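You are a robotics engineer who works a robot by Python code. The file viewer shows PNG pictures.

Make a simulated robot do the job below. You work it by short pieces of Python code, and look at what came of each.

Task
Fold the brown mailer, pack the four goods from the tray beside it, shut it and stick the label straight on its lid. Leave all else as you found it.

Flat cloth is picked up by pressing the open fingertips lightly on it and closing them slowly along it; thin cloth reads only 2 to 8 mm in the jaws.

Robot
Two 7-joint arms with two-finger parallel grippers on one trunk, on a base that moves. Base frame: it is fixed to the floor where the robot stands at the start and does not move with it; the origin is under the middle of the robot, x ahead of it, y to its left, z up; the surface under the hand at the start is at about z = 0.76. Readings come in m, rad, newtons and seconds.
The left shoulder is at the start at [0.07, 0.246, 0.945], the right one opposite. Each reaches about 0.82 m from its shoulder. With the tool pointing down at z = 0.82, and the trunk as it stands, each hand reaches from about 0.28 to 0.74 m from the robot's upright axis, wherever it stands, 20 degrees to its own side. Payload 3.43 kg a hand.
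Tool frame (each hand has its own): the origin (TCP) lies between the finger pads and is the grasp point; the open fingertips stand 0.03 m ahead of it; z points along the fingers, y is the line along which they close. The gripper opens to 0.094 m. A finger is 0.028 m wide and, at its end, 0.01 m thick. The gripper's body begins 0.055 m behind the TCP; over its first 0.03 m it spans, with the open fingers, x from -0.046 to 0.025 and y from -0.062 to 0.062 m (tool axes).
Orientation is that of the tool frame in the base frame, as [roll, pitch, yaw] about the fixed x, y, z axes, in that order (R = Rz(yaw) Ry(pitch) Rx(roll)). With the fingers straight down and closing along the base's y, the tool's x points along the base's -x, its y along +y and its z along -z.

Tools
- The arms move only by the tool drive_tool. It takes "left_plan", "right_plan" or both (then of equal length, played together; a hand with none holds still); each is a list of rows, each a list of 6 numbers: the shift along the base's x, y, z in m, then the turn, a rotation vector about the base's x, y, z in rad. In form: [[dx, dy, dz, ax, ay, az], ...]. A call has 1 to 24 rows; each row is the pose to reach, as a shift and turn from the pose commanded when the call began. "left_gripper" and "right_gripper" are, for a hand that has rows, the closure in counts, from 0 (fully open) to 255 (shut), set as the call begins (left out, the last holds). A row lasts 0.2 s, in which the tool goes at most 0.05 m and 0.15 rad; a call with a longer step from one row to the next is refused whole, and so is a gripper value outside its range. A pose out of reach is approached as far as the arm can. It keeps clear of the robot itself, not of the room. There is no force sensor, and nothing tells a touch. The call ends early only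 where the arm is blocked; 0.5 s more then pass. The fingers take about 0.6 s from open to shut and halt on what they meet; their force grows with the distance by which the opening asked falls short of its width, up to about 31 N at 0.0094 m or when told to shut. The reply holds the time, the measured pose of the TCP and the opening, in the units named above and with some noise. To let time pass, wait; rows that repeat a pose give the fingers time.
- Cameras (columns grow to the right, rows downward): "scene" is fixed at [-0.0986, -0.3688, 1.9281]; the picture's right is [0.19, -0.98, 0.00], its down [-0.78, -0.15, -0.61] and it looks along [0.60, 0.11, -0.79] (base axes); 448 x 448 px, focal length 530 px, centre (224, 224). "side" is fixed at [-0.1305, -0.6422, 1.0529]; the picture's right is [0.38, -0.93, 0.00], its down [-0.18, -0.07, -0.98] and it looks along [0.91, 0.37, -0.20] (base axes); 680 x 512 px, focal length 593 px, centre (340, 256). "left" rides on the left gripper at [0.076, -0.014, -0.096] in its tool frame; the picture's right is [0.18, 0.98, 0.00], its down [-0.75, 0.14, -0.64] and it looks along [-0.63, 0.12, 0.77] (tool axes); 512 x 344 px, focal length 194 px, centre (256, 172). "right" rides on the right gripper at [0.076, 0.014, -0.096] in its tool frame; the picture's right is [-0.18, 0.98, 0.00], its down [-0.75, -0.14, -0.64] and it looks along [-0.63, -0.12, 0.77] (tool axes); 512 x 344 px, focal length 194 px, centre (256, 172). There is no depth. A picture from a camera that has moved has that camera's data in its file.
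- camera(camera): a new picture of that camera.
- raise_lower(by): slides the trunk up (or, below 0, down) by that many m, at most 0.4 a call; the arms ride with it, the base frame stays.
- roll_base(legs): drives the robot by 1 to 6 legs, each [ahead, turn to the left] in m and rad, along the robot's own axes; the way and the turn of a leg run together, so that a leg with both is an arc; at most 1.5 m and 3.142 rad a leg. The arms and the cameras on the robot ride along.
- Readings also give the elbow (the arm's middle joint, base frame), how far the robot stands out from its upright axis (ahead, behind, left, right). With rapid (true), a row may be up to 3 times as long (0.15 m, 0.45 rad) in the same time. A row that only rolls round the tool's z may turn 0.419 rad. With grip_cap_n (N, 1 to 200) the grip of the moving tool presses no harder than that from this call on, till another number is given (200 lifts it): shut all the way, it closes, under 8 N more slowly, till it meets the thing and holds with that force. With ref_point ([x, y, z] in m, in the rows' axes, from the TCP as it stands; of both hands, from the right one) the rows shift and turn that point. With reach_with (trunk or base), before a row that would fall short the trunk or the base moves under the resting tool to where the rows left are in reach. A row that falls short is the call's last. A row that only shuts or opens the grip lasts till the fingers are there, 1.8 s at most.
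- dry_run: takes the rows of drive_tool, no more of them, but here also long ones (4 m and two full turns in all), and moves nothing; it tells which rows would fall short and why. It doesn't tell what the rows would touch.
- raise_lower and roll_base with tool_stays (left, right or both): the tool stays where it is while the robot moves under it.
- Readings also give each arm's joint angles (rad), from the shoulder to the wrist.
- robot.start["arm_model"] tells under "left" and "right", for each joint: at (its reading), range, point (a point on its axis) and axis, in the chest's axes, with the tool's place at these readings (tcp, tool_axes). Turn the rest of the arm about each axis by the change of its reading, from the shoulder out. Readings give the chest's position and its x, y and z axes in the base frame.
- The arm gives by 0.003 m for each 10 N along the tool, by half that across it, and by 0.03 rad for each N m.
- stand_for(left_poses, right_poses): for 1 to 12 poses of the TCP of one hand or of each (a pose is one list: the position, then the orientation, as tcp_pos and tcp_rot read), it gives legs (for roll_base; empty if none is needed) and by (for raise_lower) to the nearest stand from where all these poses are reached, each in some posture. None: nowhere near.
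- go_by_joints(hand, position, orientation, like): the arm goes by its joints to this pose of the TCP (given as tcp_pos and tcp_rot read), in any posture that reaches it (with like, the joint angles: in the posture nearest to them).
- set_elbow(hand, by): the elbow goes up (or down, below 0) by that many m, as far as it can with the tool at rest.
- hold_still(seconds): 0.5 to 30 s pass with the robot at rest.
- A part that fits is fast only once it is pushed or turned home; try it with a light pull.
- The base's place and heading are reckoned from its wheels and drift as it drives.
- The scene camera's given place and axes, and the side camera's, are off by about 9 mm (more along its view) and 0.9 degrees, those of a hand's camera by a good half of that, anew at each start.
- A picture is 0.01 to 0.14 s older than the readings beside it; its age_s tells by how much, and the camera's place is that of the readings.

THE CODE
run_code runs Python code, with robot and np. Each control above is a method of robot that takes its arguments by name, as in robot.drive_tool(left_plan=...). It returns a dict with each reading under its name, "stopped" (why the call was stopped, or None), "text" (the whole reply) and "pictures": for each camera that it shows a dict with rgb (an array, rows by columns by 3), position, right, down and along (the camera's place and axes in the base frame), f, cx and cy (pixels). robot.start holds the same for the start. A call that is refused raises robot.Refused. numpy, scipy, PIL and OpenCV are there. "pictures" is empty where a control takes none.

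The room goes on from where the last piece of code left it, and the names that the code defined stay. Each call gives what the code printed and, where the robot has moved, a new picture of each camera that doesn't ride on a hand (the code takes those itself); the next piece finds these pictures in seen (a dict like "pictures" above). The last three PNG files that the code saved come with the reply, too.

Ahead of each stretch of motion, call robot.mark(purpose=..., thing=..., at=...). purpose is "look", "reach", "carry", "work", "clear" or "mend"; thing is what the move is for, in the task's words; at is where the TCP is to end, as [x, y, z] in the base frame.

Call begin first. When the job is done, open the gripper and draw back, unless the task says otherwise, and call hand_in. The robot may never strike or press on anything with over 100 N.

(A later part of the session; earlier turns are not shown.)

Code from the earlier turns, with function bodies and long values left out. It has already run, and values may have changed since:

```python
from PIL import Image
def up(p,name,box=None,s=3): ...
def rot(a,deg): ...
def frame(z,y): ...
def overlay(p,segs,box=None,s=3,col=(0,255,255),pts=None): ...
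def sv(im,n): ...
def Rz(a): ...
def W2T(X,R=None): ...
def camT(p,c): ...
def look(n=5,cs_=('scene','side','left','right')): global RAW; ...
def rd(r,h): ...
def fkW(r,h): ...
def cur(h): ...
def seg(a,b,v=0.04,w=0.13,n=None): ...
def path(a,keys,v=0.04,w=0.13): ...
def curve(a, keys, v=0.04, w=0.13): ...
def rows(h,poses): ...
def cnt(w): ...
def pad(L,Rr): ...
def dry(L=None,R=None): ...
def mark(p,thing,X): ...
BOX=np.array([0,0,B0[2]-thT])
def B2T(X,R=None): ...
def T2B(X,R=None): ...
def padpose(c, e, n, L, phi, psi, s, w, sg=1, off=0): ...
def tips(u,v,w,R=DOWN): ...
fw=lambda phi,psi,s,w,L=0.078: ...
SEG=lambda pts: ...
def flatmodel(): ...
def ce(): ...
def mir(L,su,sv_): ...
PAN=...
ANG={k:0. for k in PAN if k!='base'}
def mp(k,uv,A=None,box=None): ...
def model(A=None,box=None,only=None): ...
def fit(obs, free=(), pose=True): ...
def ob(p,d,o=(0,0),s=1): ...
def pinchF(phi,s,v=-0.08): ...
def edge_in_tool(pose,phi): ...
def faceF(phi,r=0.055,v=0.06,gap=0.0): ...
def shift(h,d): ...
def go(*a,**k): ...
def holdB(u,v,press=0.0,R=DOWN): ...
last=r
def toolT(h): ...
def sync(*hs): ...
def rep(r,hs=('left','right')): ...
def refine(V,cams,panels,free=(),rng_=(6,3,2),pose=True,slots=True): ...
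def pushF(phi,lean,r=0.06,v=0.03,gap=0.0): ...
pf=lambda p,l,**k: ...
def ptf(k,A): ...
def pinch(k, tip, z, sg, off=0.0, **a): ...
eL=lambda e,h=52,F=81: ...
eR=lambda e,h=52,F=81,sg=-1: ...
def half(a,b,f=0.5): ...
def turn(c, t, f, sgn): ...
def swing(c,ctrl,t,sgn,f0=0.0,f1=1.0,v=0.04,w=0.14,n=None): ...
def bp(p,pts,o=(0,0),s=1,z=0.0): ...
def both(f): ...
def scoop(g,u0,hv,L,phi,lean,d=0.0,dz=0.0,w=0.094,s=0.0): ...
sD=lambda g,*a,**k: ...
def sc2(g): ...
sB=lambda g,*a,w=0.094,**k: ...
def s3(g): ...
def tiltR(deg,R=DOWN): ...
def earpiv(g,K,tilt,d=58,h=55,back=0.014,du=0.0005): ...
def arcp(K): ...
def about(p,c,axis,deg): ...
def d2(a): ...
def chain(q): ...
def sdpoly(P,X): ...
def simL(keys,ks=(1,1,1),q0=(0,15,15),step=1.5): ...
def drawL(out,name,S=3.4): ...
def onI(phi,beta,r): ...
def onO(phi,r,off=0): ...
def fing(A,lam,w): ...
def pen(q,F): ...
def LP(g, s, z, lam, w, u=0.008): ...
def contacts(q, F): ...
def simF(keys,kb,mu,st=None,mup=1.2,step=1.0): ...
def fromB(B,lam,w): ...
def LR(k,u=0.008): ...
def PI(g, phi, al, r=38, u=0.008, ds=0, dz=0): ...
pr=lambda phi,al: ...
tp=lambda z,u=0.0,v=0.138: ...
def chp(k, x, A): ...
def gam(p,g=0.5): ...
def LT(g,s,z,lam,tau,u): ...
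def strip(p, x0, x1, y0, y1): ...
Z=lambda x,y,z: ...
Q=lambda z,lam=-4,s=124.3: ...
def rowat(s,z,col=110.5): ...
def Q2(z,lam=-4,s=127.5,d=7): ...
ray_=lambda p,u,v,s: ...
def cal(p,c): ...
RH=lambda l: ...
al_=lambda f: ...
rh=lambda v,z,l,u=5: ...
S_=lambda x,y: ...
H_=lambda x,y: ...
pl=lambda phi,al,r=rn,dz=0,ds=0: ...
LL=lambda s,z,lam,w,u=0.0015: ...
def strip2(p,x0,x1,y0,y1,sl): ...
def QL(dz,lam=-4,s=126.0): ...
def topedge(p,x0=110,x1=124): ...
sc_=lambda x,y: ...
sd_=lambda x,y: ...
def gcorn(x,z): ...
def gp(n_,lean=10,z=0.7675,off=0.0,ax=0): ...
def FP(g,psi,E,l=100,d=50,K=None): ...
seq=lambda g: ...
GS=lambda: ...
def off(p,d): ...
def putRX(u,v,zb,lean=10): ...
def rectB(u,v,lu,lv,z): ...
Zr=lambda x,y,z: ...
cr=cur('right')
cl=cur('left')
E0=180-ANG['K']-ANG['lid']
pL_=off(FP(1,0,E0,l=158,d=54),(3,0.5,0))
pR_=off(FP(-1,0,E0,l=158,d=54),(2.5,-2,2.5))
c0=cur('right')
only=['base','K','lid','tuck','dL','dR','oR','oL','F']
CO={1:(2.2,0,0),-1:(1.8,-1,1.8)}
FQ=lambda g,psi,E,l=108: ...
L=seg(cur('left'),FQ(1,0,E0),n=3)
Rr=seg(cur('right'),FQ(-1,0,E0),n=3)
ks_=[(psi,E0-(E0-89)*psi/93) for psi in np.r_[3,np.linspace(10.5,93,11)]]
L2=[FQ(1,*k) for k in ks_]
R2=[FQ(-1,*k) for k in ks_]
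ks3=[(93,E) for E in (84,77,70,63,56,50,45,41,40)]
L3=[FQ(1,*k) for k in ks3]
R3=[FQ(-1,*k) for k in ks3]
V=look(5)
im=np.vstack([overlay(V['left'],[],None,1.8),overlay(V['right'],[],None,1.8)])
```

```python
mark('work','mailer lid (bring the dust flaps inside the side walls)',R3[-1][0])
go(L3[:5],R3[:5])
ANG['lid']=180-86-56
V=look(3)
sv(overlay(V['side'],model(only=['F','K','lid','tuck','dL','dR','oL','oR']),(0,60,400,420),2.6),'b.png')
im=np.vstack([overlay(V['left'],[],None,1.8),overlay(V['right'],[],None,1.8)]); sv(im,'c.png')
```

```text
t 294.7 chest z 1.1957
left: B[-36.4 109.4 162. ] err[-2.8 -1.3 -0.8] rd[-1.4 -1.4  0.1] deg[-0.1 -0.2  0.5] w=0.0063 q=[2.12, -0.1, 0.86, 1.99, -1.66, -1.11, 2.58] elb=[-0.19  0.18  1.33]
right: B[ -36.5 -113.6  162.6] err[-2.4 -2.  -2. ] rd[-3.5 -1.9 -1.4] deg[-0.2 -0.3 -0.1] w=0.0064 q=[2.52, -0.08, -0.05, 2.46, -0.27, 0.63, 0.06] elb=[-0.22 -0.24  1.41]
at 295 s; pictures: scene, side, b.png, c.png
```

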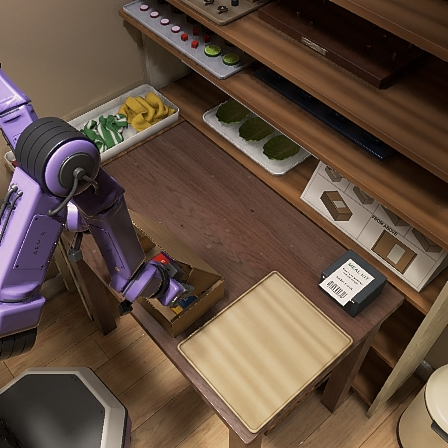

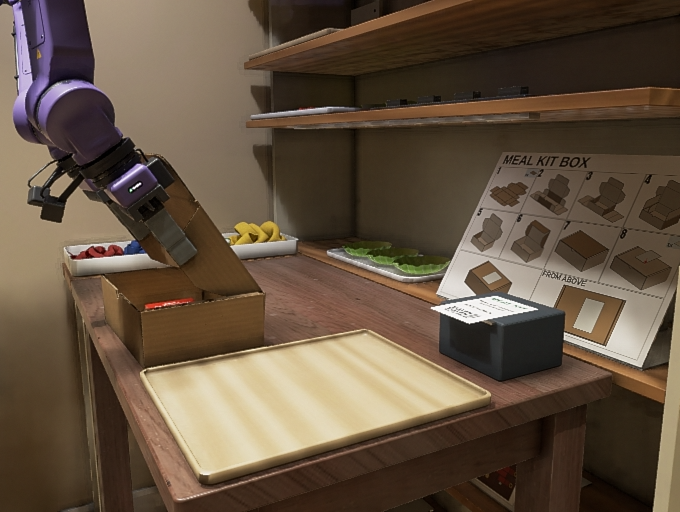

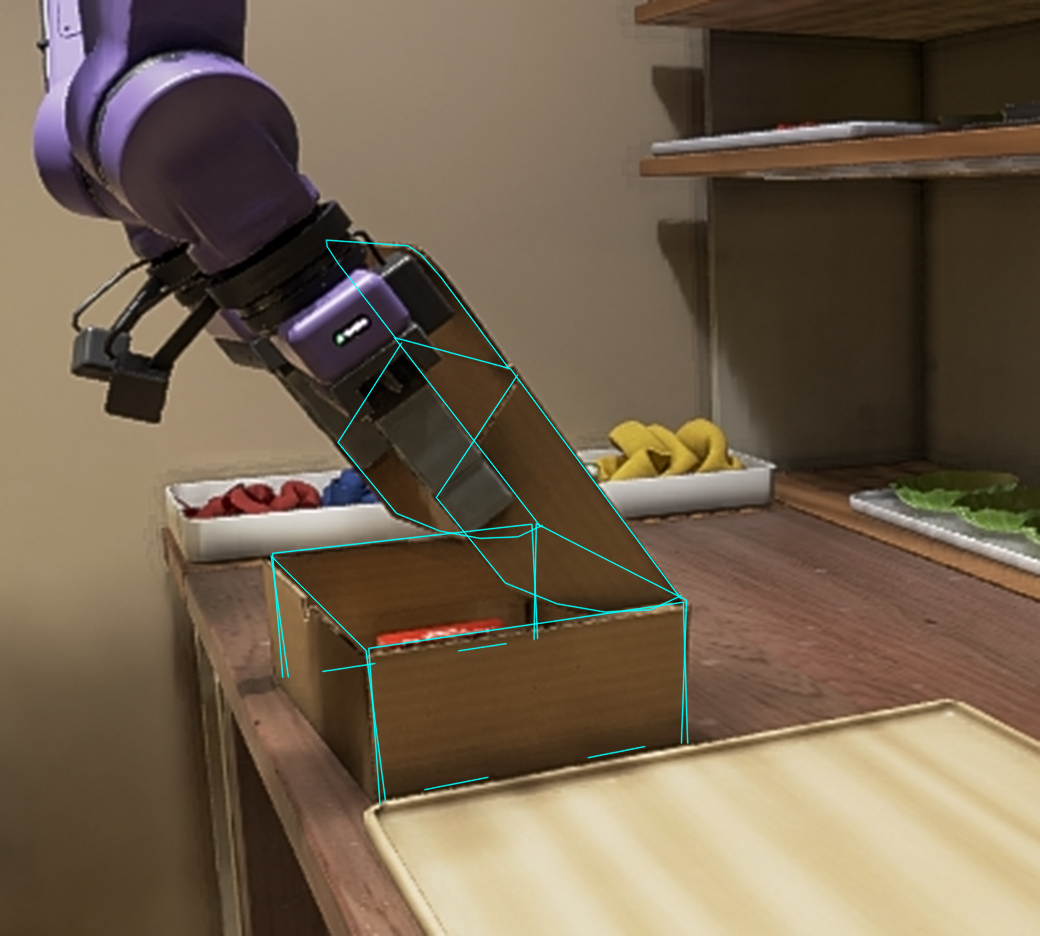

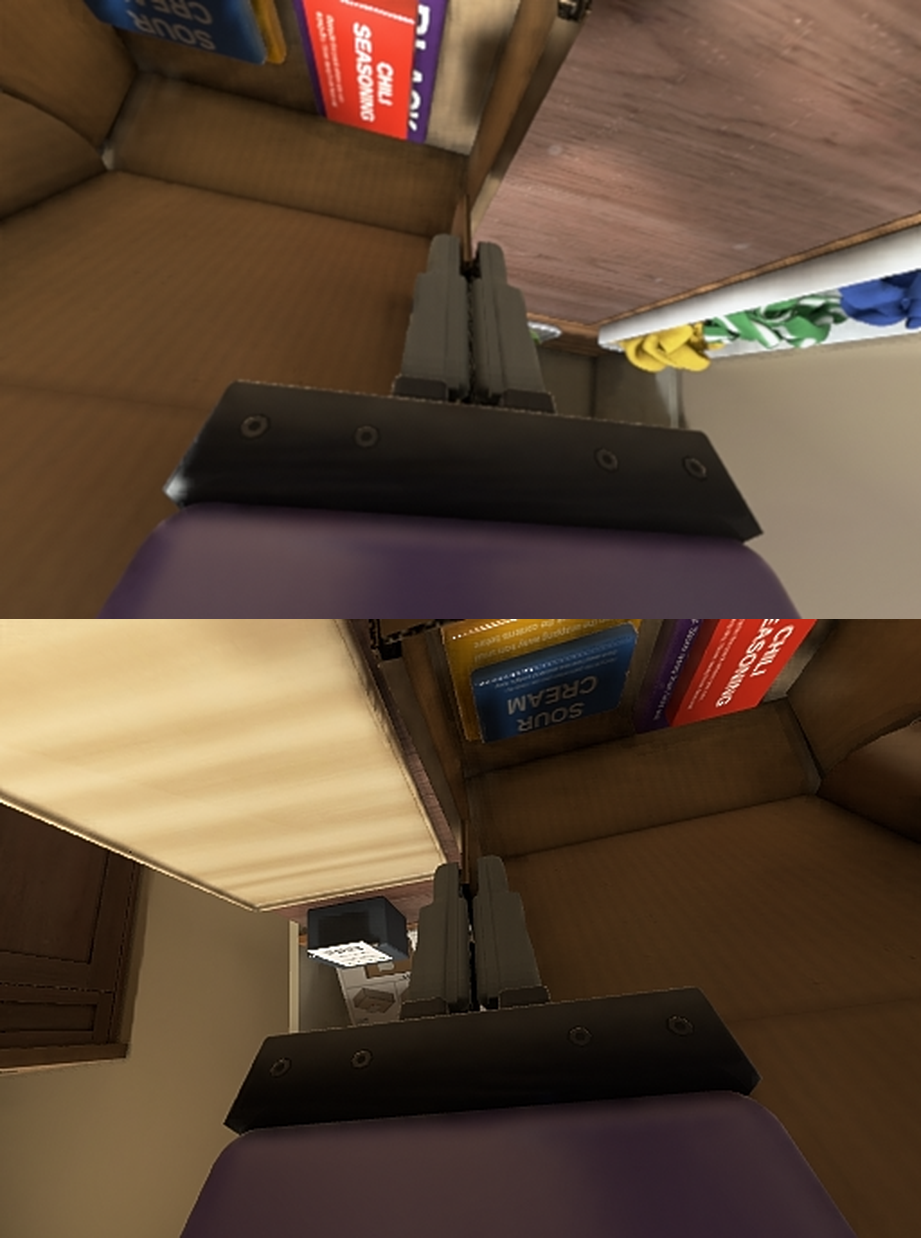

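```python
V=look(8)
def gz(p,box,s,g=0.6):
    im=Image.fromarray((255*(p['rgb']/255.)**g).astype(np.uint8)).crop(box); return np.array(im.resize((int(im.width*s),int(im.height*s)),Image.LANCZOS))
sv(np.hstack([gz(V['left'],(215,0,335,160),5),gz(V['right'],(195,0,315,160),5)]),'a.png')
sv(gz(V['side'],(90,220,280,380),6),'b.png')
```

```text
at 295 s; pictures: a.png, b.png
```

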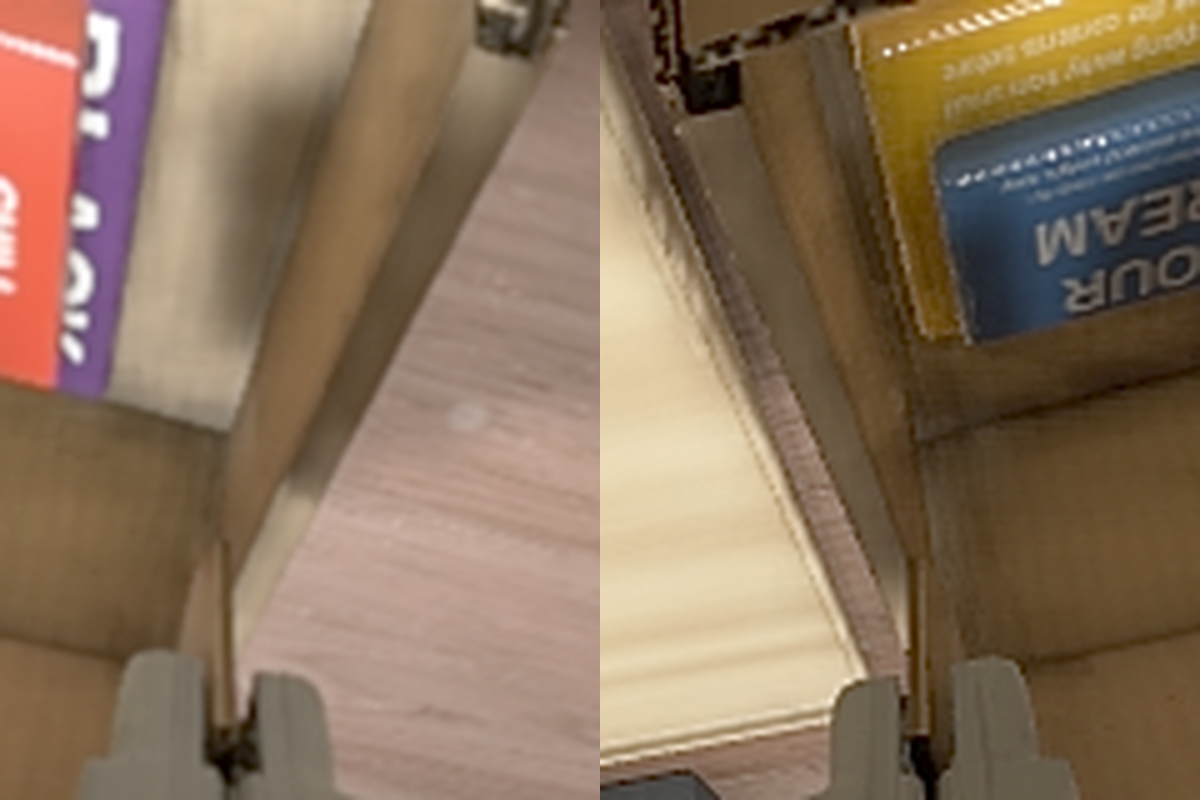

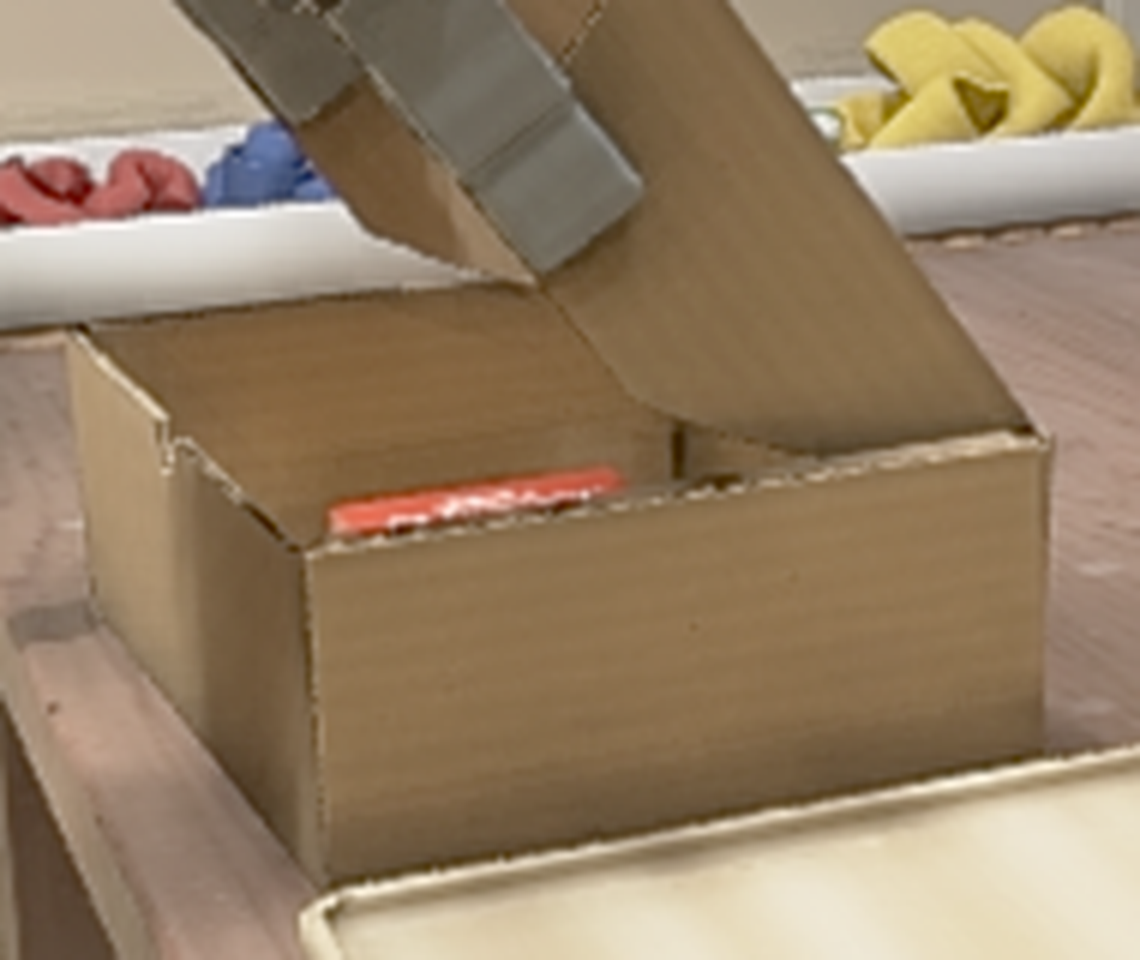

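```python
go(L3[5:],R3[5:])
ANG['lid']=180-86-40
V=look(6)
sv(overlay(V['side'],model(only=['F','K','lid','tuck','dL','dR','oL','oR']),(0,100,330,420),3),'b.png')
sv(np.hstack([gz(V['left'],(180,0,360,160),3.5),gz(V['right'],(160,0,340,160),3.5)]),'a.png')
HK=np.array([86.1,78.6])
def TK(E,th,r):
    e=np.radians(E); t=np.radians(E-th)
    return HK+156.5*np.array([-np.cos(e),np.sin(e)])+r*np.array([-np.cos(t),np.sin(t)])
def RP(P,gam_,w,v=-10):
    g=np.radians(gam_); z=np.array([np.sin(g),0,-np.cos(g)]); y=-np.array([np.cos(g),0,np.sin(g)])
    return B2T(np.array([P[0],v,P[1]])/1000-w/2000*y-0.03*z,frame(z,y))
c=cur('right'); zt=c[1][:,2]
r1=(c[0]-0.048*zt,c[1])
r2=(r1[0]-0.012*zt+Rz(BOX[2])@[0,-0.085,0.0],c[1])
r4=RP(TK(40,0,56)+[0,6],-20,70)
print(T2B(r1[0]),T2B(r2[0]),T2B(r4[0]))
RA=seg(c,r1,0.025)+seg(r1,r2,0.04)
RB=swing(r2,[r2[0]+[0,-0.03,0.07],B2T([-0.06,-0.20,0.33]),r4[0]+[0,-0.03,0.09]],r4,+1,0.1,0.92)
for p in RA+RB: print((T2B(p[0])*1000).round(0),T2B(*p)[1][:,2].round(2),T2B(*p)[1][:,0].round(2))
dry(None,RA+RB)
```

```text
t 295.9 chest z 1.1949
left: B[-54.4 110.8 126.4] err[-2.3  0.2  0.4] rd[-1.1 -1.   1.4] deg[-0.2 -0.2  0.6] w=0.0063 q=[1.85, -0.14, 0.84, 2.02, -1.91, -1.62, 3.01] elb=[-0.16  0.17  1.25]
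right: B[ -54.7 -112.9  125.1] err[-2.1 -1.2 -2.7] rd[-1.2 -1.4 -0.7] deg[-0.3  0.2 -0.2] w=0.0064 q=[2.19, -0.12, -0.04, 2.48, -0.37, 1.36, -0.2] elb=[-0.16 -0.22  1.34]
[-0.08930646 -0.11174228  0.15860391] [-0.098499   -0.19674228  0.16631736] [-0.0335346  -0.01        0.23741244]
[ -71. -112.  143.] [ 0.77 -0.   -0.64] [-0.64  0.05 -0.76]
[ -89. -112.  159.] [ 0.77 -0.   -0.64] [-0.64  0.05 -0.76]
[ -92. -140.  161.] [ 0.77 -0.   -0.64] [-0.64  0.05 -0.76]
[ -95. -168.  164.] [ 0.77 -0.   -0.64] [-0.64  0.05 -0.76]
[ -98. -197.  166.] [ 0.77 -0.   -0.64] [-0.64  0.05 -0.76]
[ -96. -206.  199.] [ 0.76  0.03 -0.65] [-0.65  0.04 -0.76]
[ -93. -206.  216.] [ 0.71  0.14 -0.69] [-0.7  -0.03 -0.72]
[ -89. -204.  232.] [ 0.64  0.23 -0.73] [-0.73 -0.1  -0.68]
[ -85. -199.  247.] [ 0.56  0.32 -0.76] [-0.75 -0.19 -0.63]
[ -80. -191.  261.] [ 0.47  0.38 -0.79] [-0.76 -0.28 -0.59]
[ -74. -180.  273.] [ 0.37  0.43 -0.82] [-0.76 -0.38 -0.54]
[ -69. -167.  283.] [ 0.26  0.46 -0.85] [-0.73 -0.48 -0.48]
[ -63. -152.  291.] [ 0.16  0.46 -0.87] [-0.7  -0.57 -0.43]
[ -58. -135.  297.] [ 0.05  0.45 -0.89] [-0.64 -0.67 -0.38]
[ -53. -117.  299.] [-0.05  0.42 -0.91] [-0.57 -0.76 -0.32]
[-48. -98. 299.] [-0.14  0.37 -0.92] [-0.48 -0.84 -0.26]
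[-44. -79. 296.] [-0.21  0.3  -0.93] [-0.38 -0.9  -0.2 ]
[-40. -60. 290.] [-0.27  0.22 -0.94] [-0.27 -0.95 -0.14]
[-37. -43. 280.] [-0.32  0.12 -0.94] [-0.16 -0.98 -0.08]
[-35. -28. 267.] [-0.34  0.03 -0.94] [-0.03 -1.   -0.02]
[-34. -10. 237.] [-0.34 -0.   -0.94] [ 0. -1.  0.]
21 rows: right hand would fall short: row 1, 2, 3, 4, 5, 6, 7, 8, 9, 10, 11, 12, 13, 14, 15, 16, 17, 18, 19, 20, 21 (row 1: joint 4 at its end (1 is at the shoulder); short by 0.015 m and 0.0 rad; another posture of the arm reaches the last pose; with reach_with the robot looks for a place from which the rows are in reach)
at 296 s; pictures: scene, side, b.png, a.png
```

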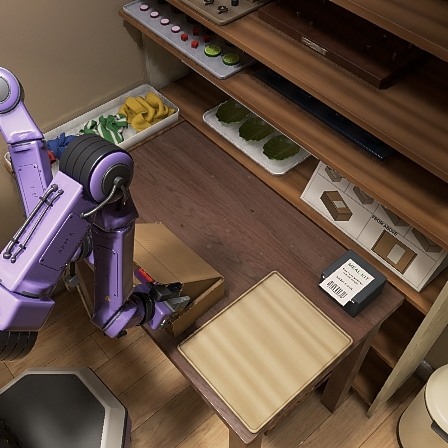

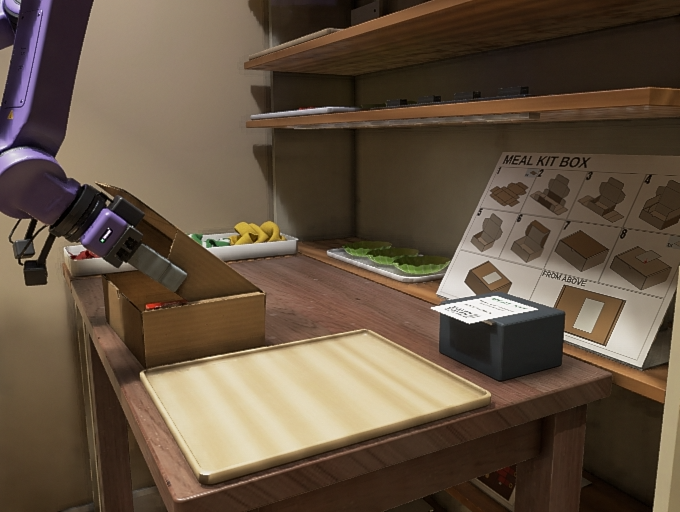

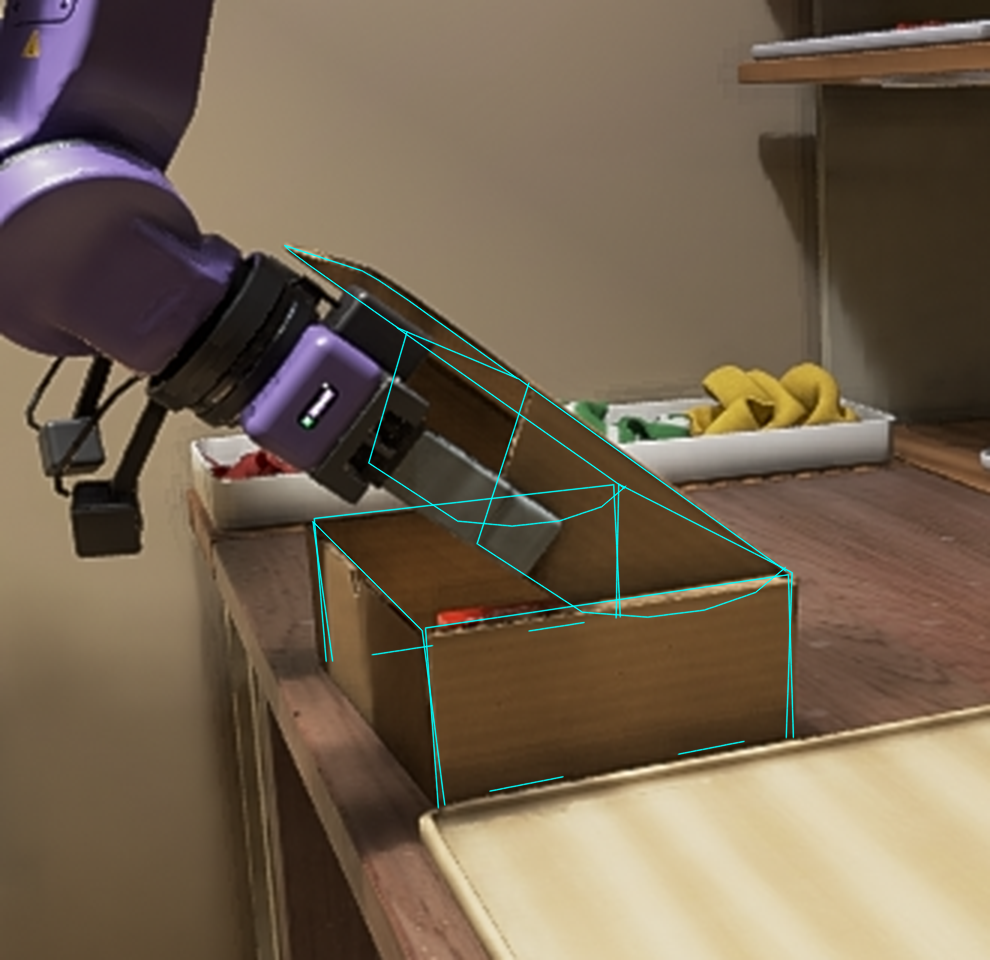

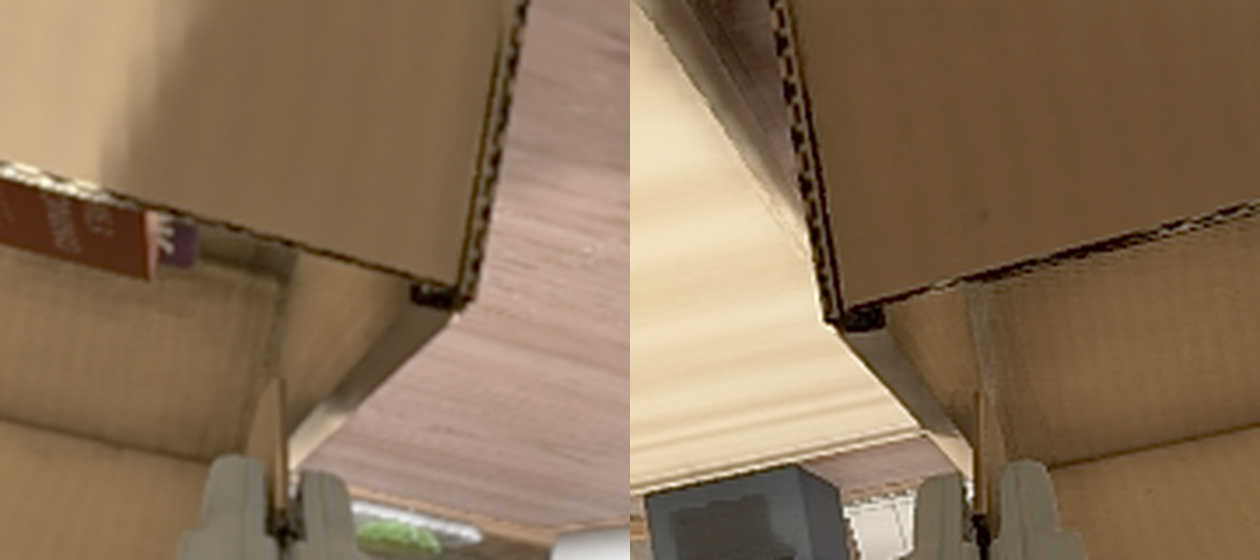

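```python
from matplotlib.path import Path as MPath
```

```text
Traceback (most recent call last):
  File "code176", line 1, in <module>
    from matplotlib.path import Path as MPath
ModuleNotFoundError: No module named 'matplotlib'
at 296 s; pictures: none, as the robot has not moved
```

```python
def boxpts(x,y,z,st=5):
    g=[np.linspace(a,b,max(2,int(np.ceil(abs(b-a)/st))+1)) for a,b in (x,y,z)]
    P=np.array(np.meshgrid(*g,indexing='ij')).reshape(3,-1).T
    m=np.zeros(len(P),bool)
    for i in range(3): m|=np.isclose(P[:,i],g[i][0])|np.isclose(P[:,i],g[i][-1])
    return P[m]
def handpts(w,h):
    parts={}
    for sg,nm in((1,'f+'),(-1,'f-')):
        parts[nm]=np.vstack([boxpts((-14,14),(sg*w/2,sg*(w/2+10)),(4,30),4),boxpts((-14,14),(sg*w/2,sg*(w/2+19)),(-45,4)),boxpts((-14,14),(sg*w/2,sg*(w/2+27)),(-55,-45))])
    parts['body']=np.vstack([boxpts((-25,25),(-62,62),(-85,-55),7),boxpts((-46,30),(-45,45),(-125,-75),7),boxpts((-45,45),(-45,45),(-230,-125),12)])
    s=14 if h=='right' else -14
    parts['cam']=boxpts((62,105),(s-25,s+25),(-130,-90),8)
    return parts
def polydist(P,poly):
    poly=np.array(poly,float); c=poly.astype(np.float32).reshape(-1,1,2)
    d=np.full(len(P),1e9); ins=np.zeros(len(P),bool)
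    for a,b in zip(poly,np.roll(poly,-1,0)):
        e=b-a; t=np.clip(((P[:,:2]-a)@e)/(e@e),0,1); d=np.minimum(d,np.linalg.norm(P[:,:2]-a-t[:,None]*e,axis=1))
        if e[1]!=0: ins^=((a[1]>P[:,1])!=(b[1]>P[:,1]))&(P[:,0]<a[0]+(P[:,1]-a[1])*e[0]/e[1])
    d[ins]=0; return np.hypot(d,P[:,2])
def clr(p,w,h,A=None,pans=('lid','tuck','dL','dR','F','K','oL','oR','bL','bR')):
    A=A or ANG; X,R=T2B(*p); best=(1e9,)
    for nm,P in handpts(w,h).items():
        Q=P/1000@R.T+X
        for k in pans:
            Rk,t=ptf(k,A); d=polydist((Q-t)@Rk*1000,PAN[k][3]).min()-1.25
            if d<best[0]: best=(round(d,1),nm,k)
    return best
def shoulder(h):
    Rc=np.array(last['chest axes']).T; return W2T(np.array(last['chest position'])+Rc@[0.0699,0.2462*(1 if h=='left' else -1),0])
def wd(p,h): return round(float(np.linalg.norm(p[0]-0.19*p[1][:,2]-shoulder(h))),3)
def show(P,w,h,A=None):
    for i,p in enumerate(P):
        X,R=T2B(*p); print(i+1,(X*1000).round(0),R[:,2].round(2),R[:,0].round(2),'wd',wd(p,h),clr(p,w[i] if np.ndim(w) else w,h,A))
c=cur('right'); zt=c[1][:,2]; nl=Rz(BOX[2])@[np.sin(np.radians(40)),0,np.cos(np.radians(40))]; vv=Rz(BOX[2])@[0,1,0]
def kk(c,g,yaw,out,back,dn=0):
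    return (c[0]+(g*out*vv-back*c[1][:,2]-dn*nl)/1000, rot(nl,-g*yaw)@c[1])
RA=[kk(c,-1,*a) for a in [(3,1,0),(11,6,5),(19,14,14),(26,28,24),(30,55,33),(30,88,36)]]
r2=RA[-1]
r4=RP(TK(40,0,56)+[0,8],-20,70)
RB=curve(r2,[(B2T([-0.07,-0.25,0.19]),half(r2,r4,0.3)),(B2T([-0.02,-0.21,0.33]),half(r2,r4,0.8)),(r4[0]+[0.015,-0.02,0.085],r4[1]),r4],0.042,0.14)
print(wd(c,'right'))
show(RA+RB,[25,45,65,70,70,70]+[70]*len(RB),'right')
dry(None,RA+RB)
```

```text
0.262
1 [ -53. -113.  128.] [ 0.76  0.05 -0.64] [-0.64  0.05 -0.76] wd 0.263 (np.float64(0.6), 'body', 'tuck')
2 [ -56. -118.  131.] [ 0.75  0.19 -0.63] [-0.65  0.05 -0.76] wd 0.265 (np.float64(0.6), 'body', 'tuck')
3 [ -63. -126.  137.] [ 0.72  0.33 -0.61] [-0.65  0.05 -0.75] wd 0.27 (np.float64(12.3), 'body', 'tuck')
4 [ -71. -140.  143.] [ 0.69  0.44 -0.58] [-0.66  0.05 -0.75] wd 0.281 (np.float64(16.8), 'f+', 'dR')
5 [ -78. -167.  149.] [ 0.66  0.5  -0.56] [-0.66  0.05 -0.75] wd 0.297 (np.float64(23.3), 'f+', 'dR')
6 [ -80. -200.  151.] [ 0.66  0.5  -0.56] [-0.66  0.05 -0.75] wd 0.313 (np.float64(44.7), 'f+', 'dR')
7 [ -77. -210.  163.] [ 0.58  0.53 -0.61] [-0.69 -0.08 -0.72] wd 0.322 (np.float64(52.2), 'f+', 'tuck')
8 [ -73. -216.  176.] [ 0.5   0.55 -0.67] [-0.7  -0.2  -0.68] wd 0.331 (np.float64(53.4), 'f+', 'tuck')
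9 [ -68. -218.  191.] [ 0.41  0.56 -0.72] [-0.7  -0.32 -0.64] wd 0.339 (np.float64(52.6), 'f+', 'tuck')
10 [ -63. -216.  207.] [ 0.31  0.55 -0.77] [-0.68 -0.43 -0.59] wd 0.348 (np.float64(50.5), 'f+', 'tuck')
11 [ -57. -211.  222.] [ 0.22  0.53 -0.82] [-0.65 -0.54 -0.53] wd 0.356 (np.float64(47.5), 'f+', 'tuck')
12 [ -52. -204.  238.] [ 0.13  0.5  -0.86] [-0.61 -0.64 -0.47] wd 0.364 (np.float64(44.7), 'f+', 'tuck')
13 [ -46. -192.  253.] [ 0.04  0.46 -0.89] [-0.55 -0.74 -0.4 ] wd 0.373 (np.float64(44.1), 'f+', 'tuck')
14 [ -41. -177.  266.] [-0.04  0.4  -0.92] [-0.47 -0.82 -0.33] wd 0.381 (np.float64(44.6), 'f+', 'tuck')
15 [ -36. -158.  279.] [-0.12  0.33 -0.94] [-0.39 -0.88 -0.26] wd 0.39 (np.float64(46.4), 'f+', 'tuck')
16 [ -32. -135.  288.] [-0.19  0.26 -0.95] [-0.3  -0.93 -0.19] wd 0.399 (np.float64(50.2), 'f+', 'tuck')
17 [ -28. -105.  294.] [-0.25  0.17 -0.95] [-0.2  -0.97 -0.12] wd 0.409 (np.float64(52.1), 'f+', 'tuck')
18 [-27. -67. 290.] [-0.3   0.08 -0.95] [-0.1  -0.99 -0.06] wd 0.42 (np.float64(49.6), 'f+', 'tuck')
19 [-28. -31. 272.] [-0.33  0.02 -0.94] [-0.02 -1.   -0.01] wd 0.428 (np.float64(33.9), 'f+', 'tuck')
20 [-34. -10. 239.] [-0.34  0.   -0.94] [-0. -1. -0.] wd 0.43 (np.float64(2.8), 'f+', 'tuck')
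20 rows: every row is in reach
at 296 s; pictures: scene, side
```

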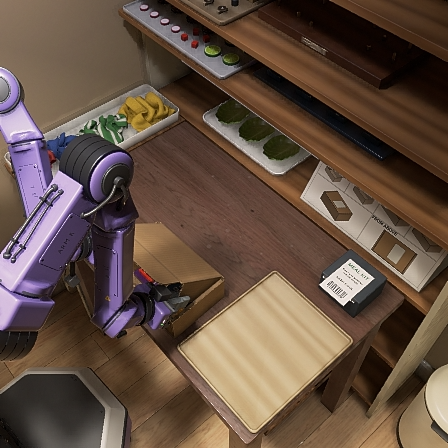

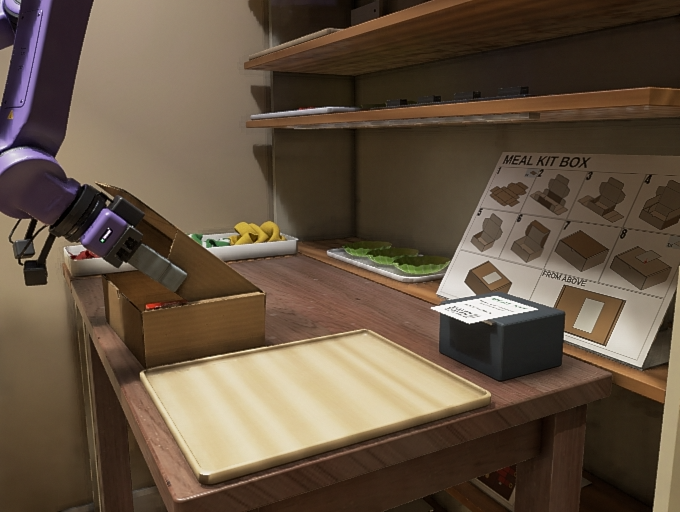

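```python
r4=RP(TK(40,0,56)+[0,9],-20,70,v=-3)
RB=curve(r2,[(B2T([-0.07,-0.24,0.19]),half(r2,r4,0.3)),(B2T([-0.02,-0.19,0.32]),half(r2,r4,0.8)),(r4[0]+[0.012,-0.015,0.075],r4[1]),r4],0.042,0.14)
RB=RB[:-1]+seg(RB[-2],r4,0.02)
print(min(clr(p,70,'right')[0] for p in RB[:-2]))
mark('reach','tuck flap of the mailer lid',r4[0])
go(None,RA+RB,rw=0.070,grip_cap_n=200)
V=look(6)
sv(overlay(V['side'],model(only=['F','K','lid','tuck','dR','oR']),(0,60,330,400),3),'b.png')
sv(overlay(V['right'],model(only=['F','K','lid','tuck','dR','oR']),None,2.2),'a.png')
```

```text
31.6
t 303.3 chest z 1.1954
left: B[-56.2 110.6 126.2] err[-4.1 -0.2  0.2] rd[-2.1  0.1  0.6] deg[ 0.  -0.2  0.5] w=0.0063 q=[1.86, -0.15, 0.84, 2.02, -1.91, -1.62, 3.01] elb=[-0.16  0.17  1.25]
right: B[-34.3  -0.7 237.8] err[-0.9  2.2 -2.6] rd[-0.9  2.2 -2.9] deg[-0.3 -0.3  0.4] w=0.07 q=[1.25, 0.72, 1.89, 1.82, -0.53, -2.44, 0.5] elb=[-0.18 -0.43  1.13]
at 303 s; pictures: scene, side, b.png, a.png
```

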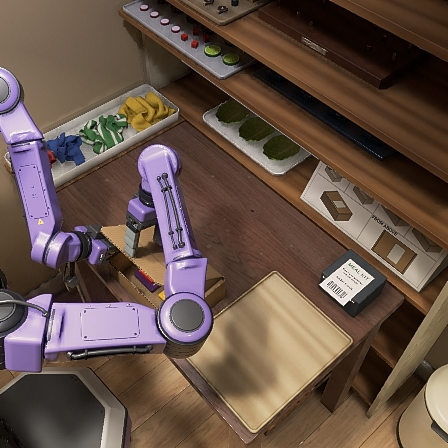

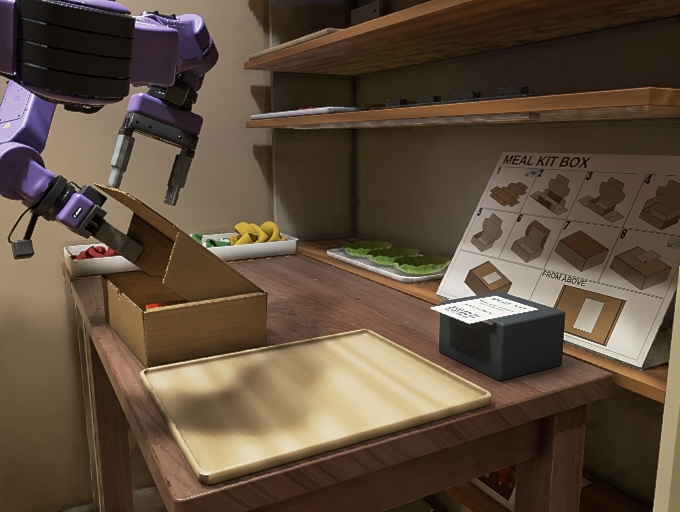

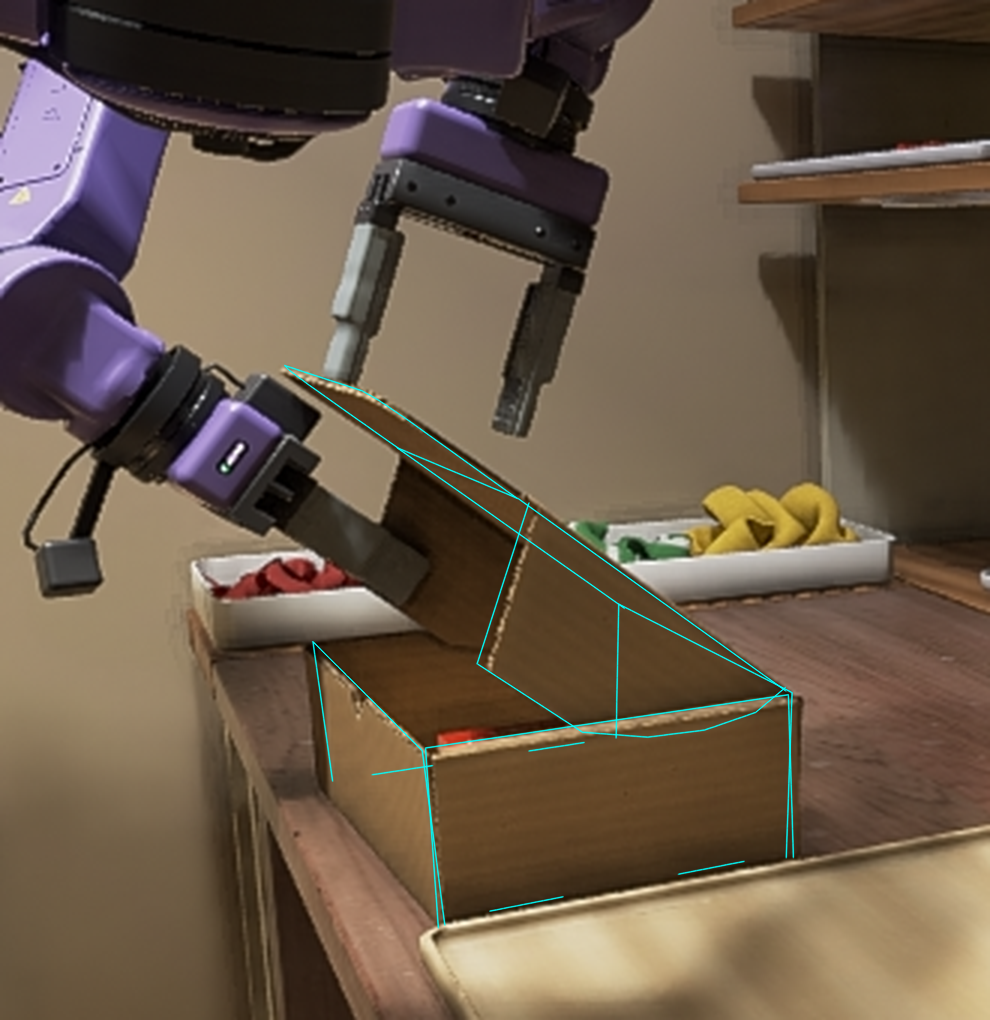

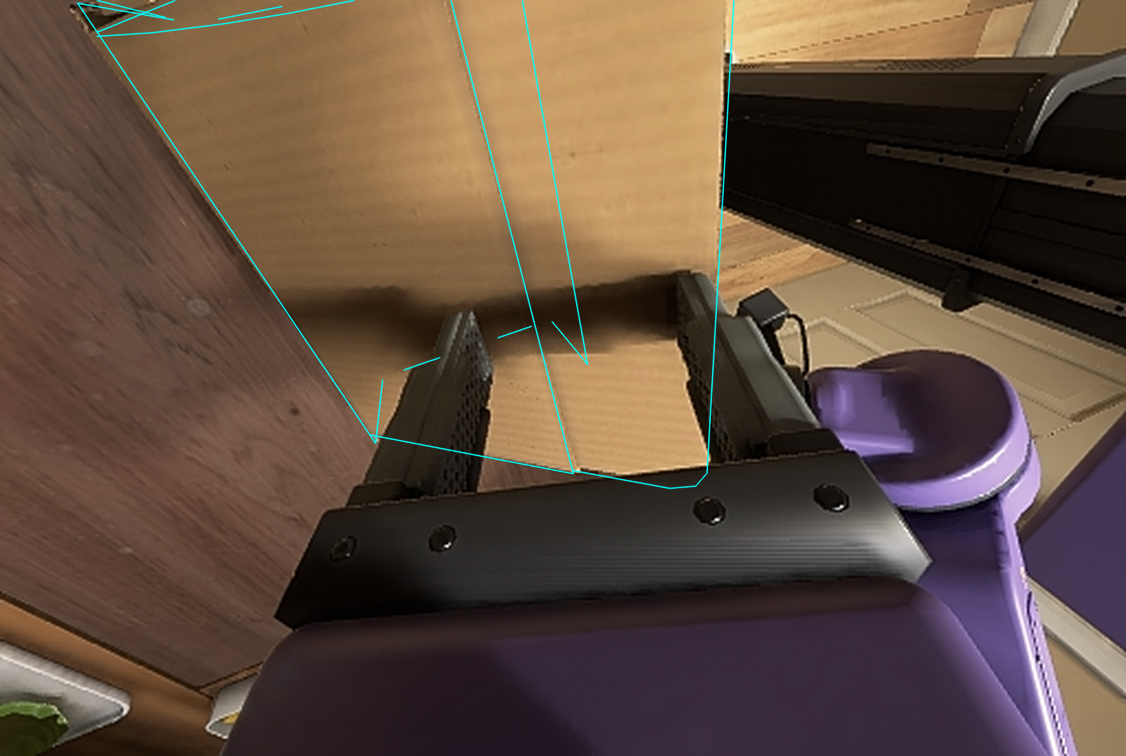

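```python
V=look(8)
sv(gz(V['side'],(85,170,285,380),5,0.7),'a.png')
sv(gz(V['left'],(0,0,512,344),2.2,0.7),'b.png')
sv(gz(V['scene'],(80,200,240,350),6,0.7),'c.png')
print(PAN['oR'][3],PAN['K'][3],PAN['bR'][3])
```

```text
[(-82.3, -124.5), (-82.3, -204), (82.3, -204), (82.3, -124.5)] [(80.5, -121.8), (160.5, -121.8), (160.5, 121.8), (80.5, 121.8)] [(-77, -204.4), (-77, -210.5), (77, -210.5), (77, -204.4)]
at 303 s; pictures: a.png, b.png, c.png
```

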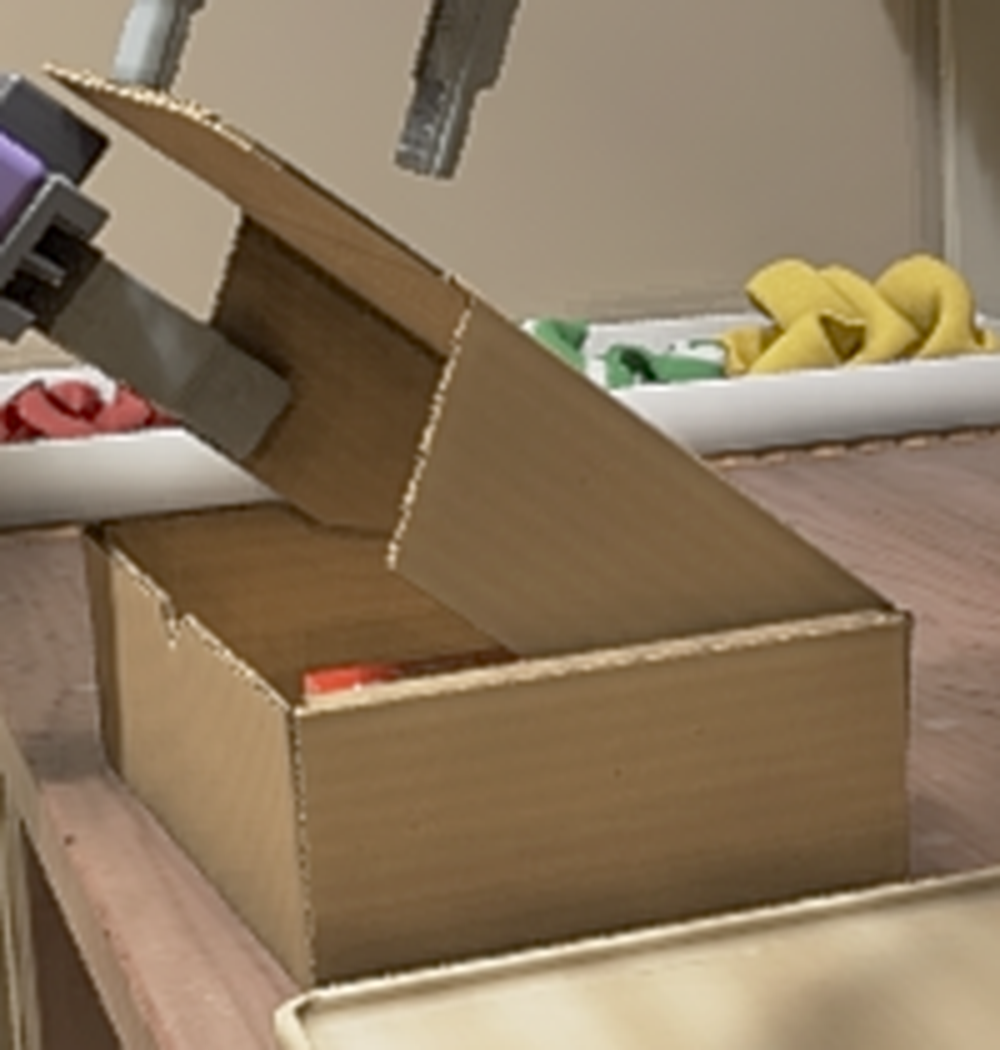

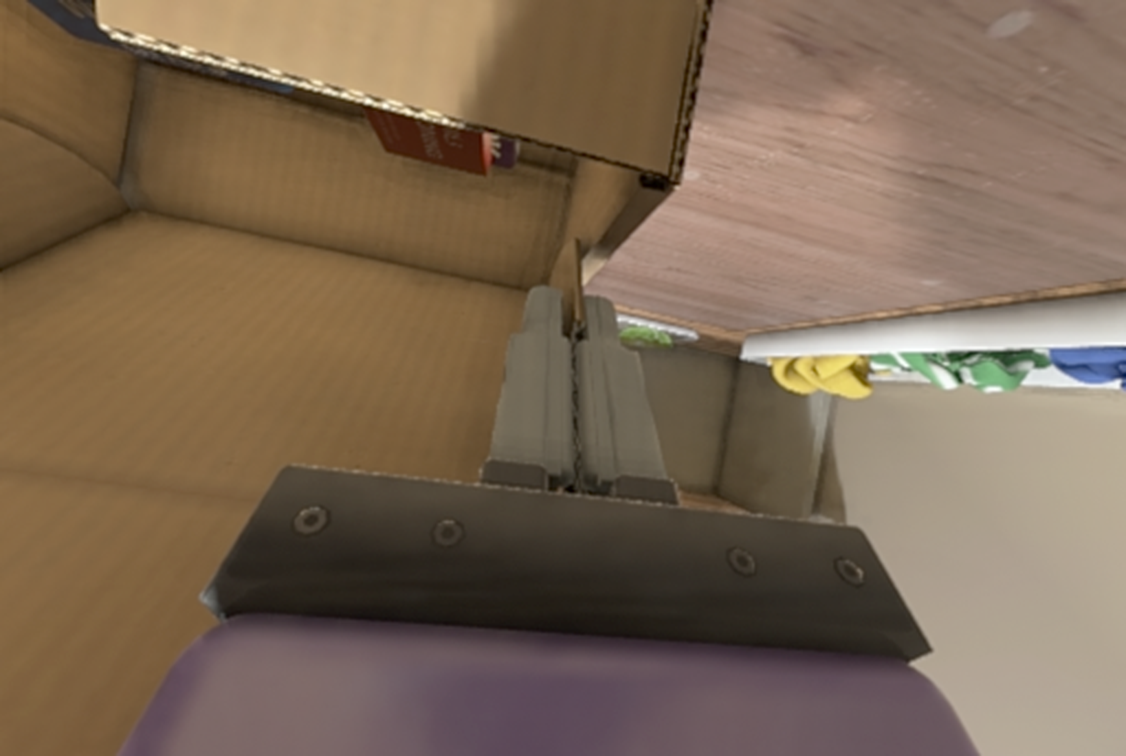

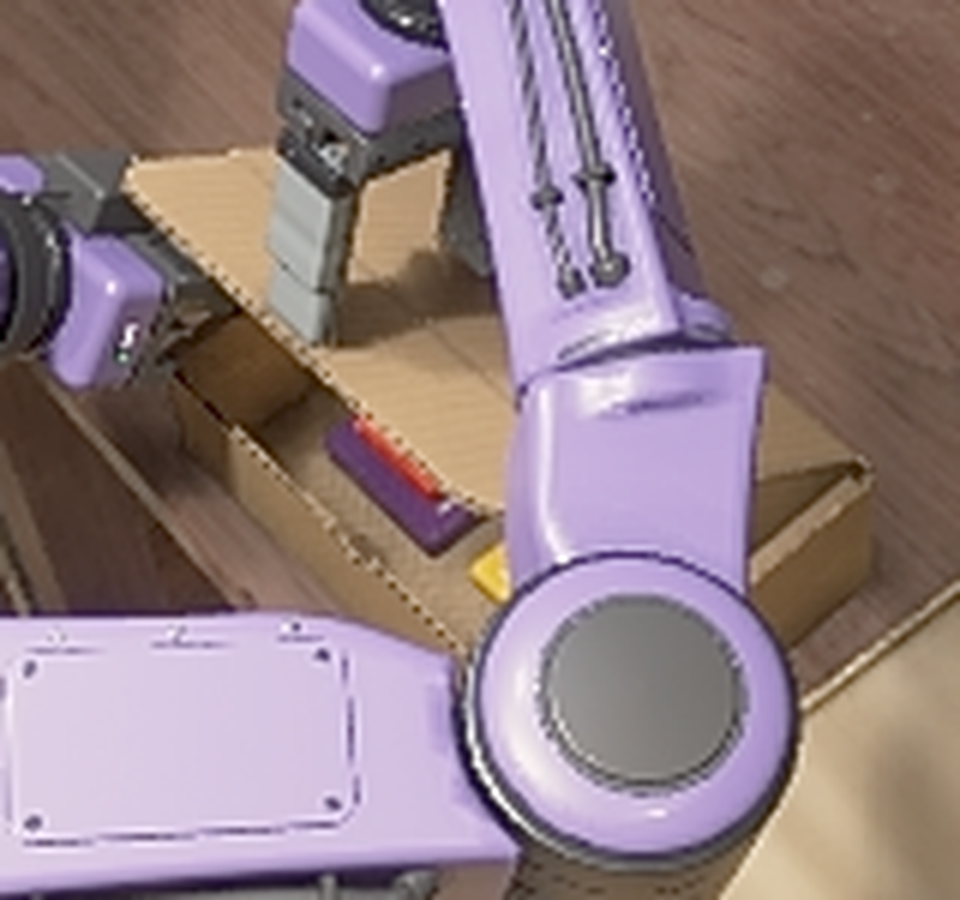

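```python
FR=('F',(-158.7,-121.8)); FL=('F',(-158.7,121.8)); KR=('K',(160.5,-121.8))
obs=ob(V['side'],{FR:(291,712),FL:(84,530),KR:(910,614),('F',(-80.5,121.8)):(106,762),('dR',(312,-113.5)):(472,294),('dR',(287.6,-182)):(390,568),('dL',(312,113.5)):(242,212)},(85,170),5)
obs+=ob(V['left'],{FL:(677,184)},(0,0),2.2)
obs+=ob(V['scene'],{KR:(866,462),FL:(176,372)},(80,200),6)
BOX0=BOX.copy()
fit(obs,('F','K','lid','dR'))
print(ANG)
sv(overlay(V['side'],model(only=['F','K','lid','tuck','dR','dL','oR']),(0,60,330,400),3),'b.png')
sv(overlay(V['right'],model(only=['F','K','lid','tuck','dR','oR']),None,2.2),'a.png')
sv(overlay(V['left'],model(only=['F','K','lid','tuck','dR','oR','dL']),None,2.2),'c.png')
```

```text
BOX [-0.0374 -0.1483] 3.45 {'F': np.float64(90.8), 'K': np.float64(80.4), 'lid': np.float64(60.6), 'dR': np.float64(91.4)} res [-0.0, -2.7, 0.9, -2.1, -0.5, -2.6, -0.3, -1.3, -0.5, 0.6, 0.1, -0.2, 1.4, -0.2, -0.5, -2.3, -0.2, -0.6, -2.6, -3.6]
{'F': np.float64(90.84226489710818), 'K': np.float64(80.42611999900434), 'lid': np.float64(60.55667806715175), 'tuck': 0.0, 'eFL': 90, 'eKL': 90, 'dL': 93, 'oL': 90, 'bL': 90, 'iL': 90, 'eFR': 90, 'eKR': 90, 'dR': np.float64(91.43991072346873), 'oR': 90, 'bR': 90, 'iR': 90}
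at 303 s; pictures: b.png, a.png, c.png
```

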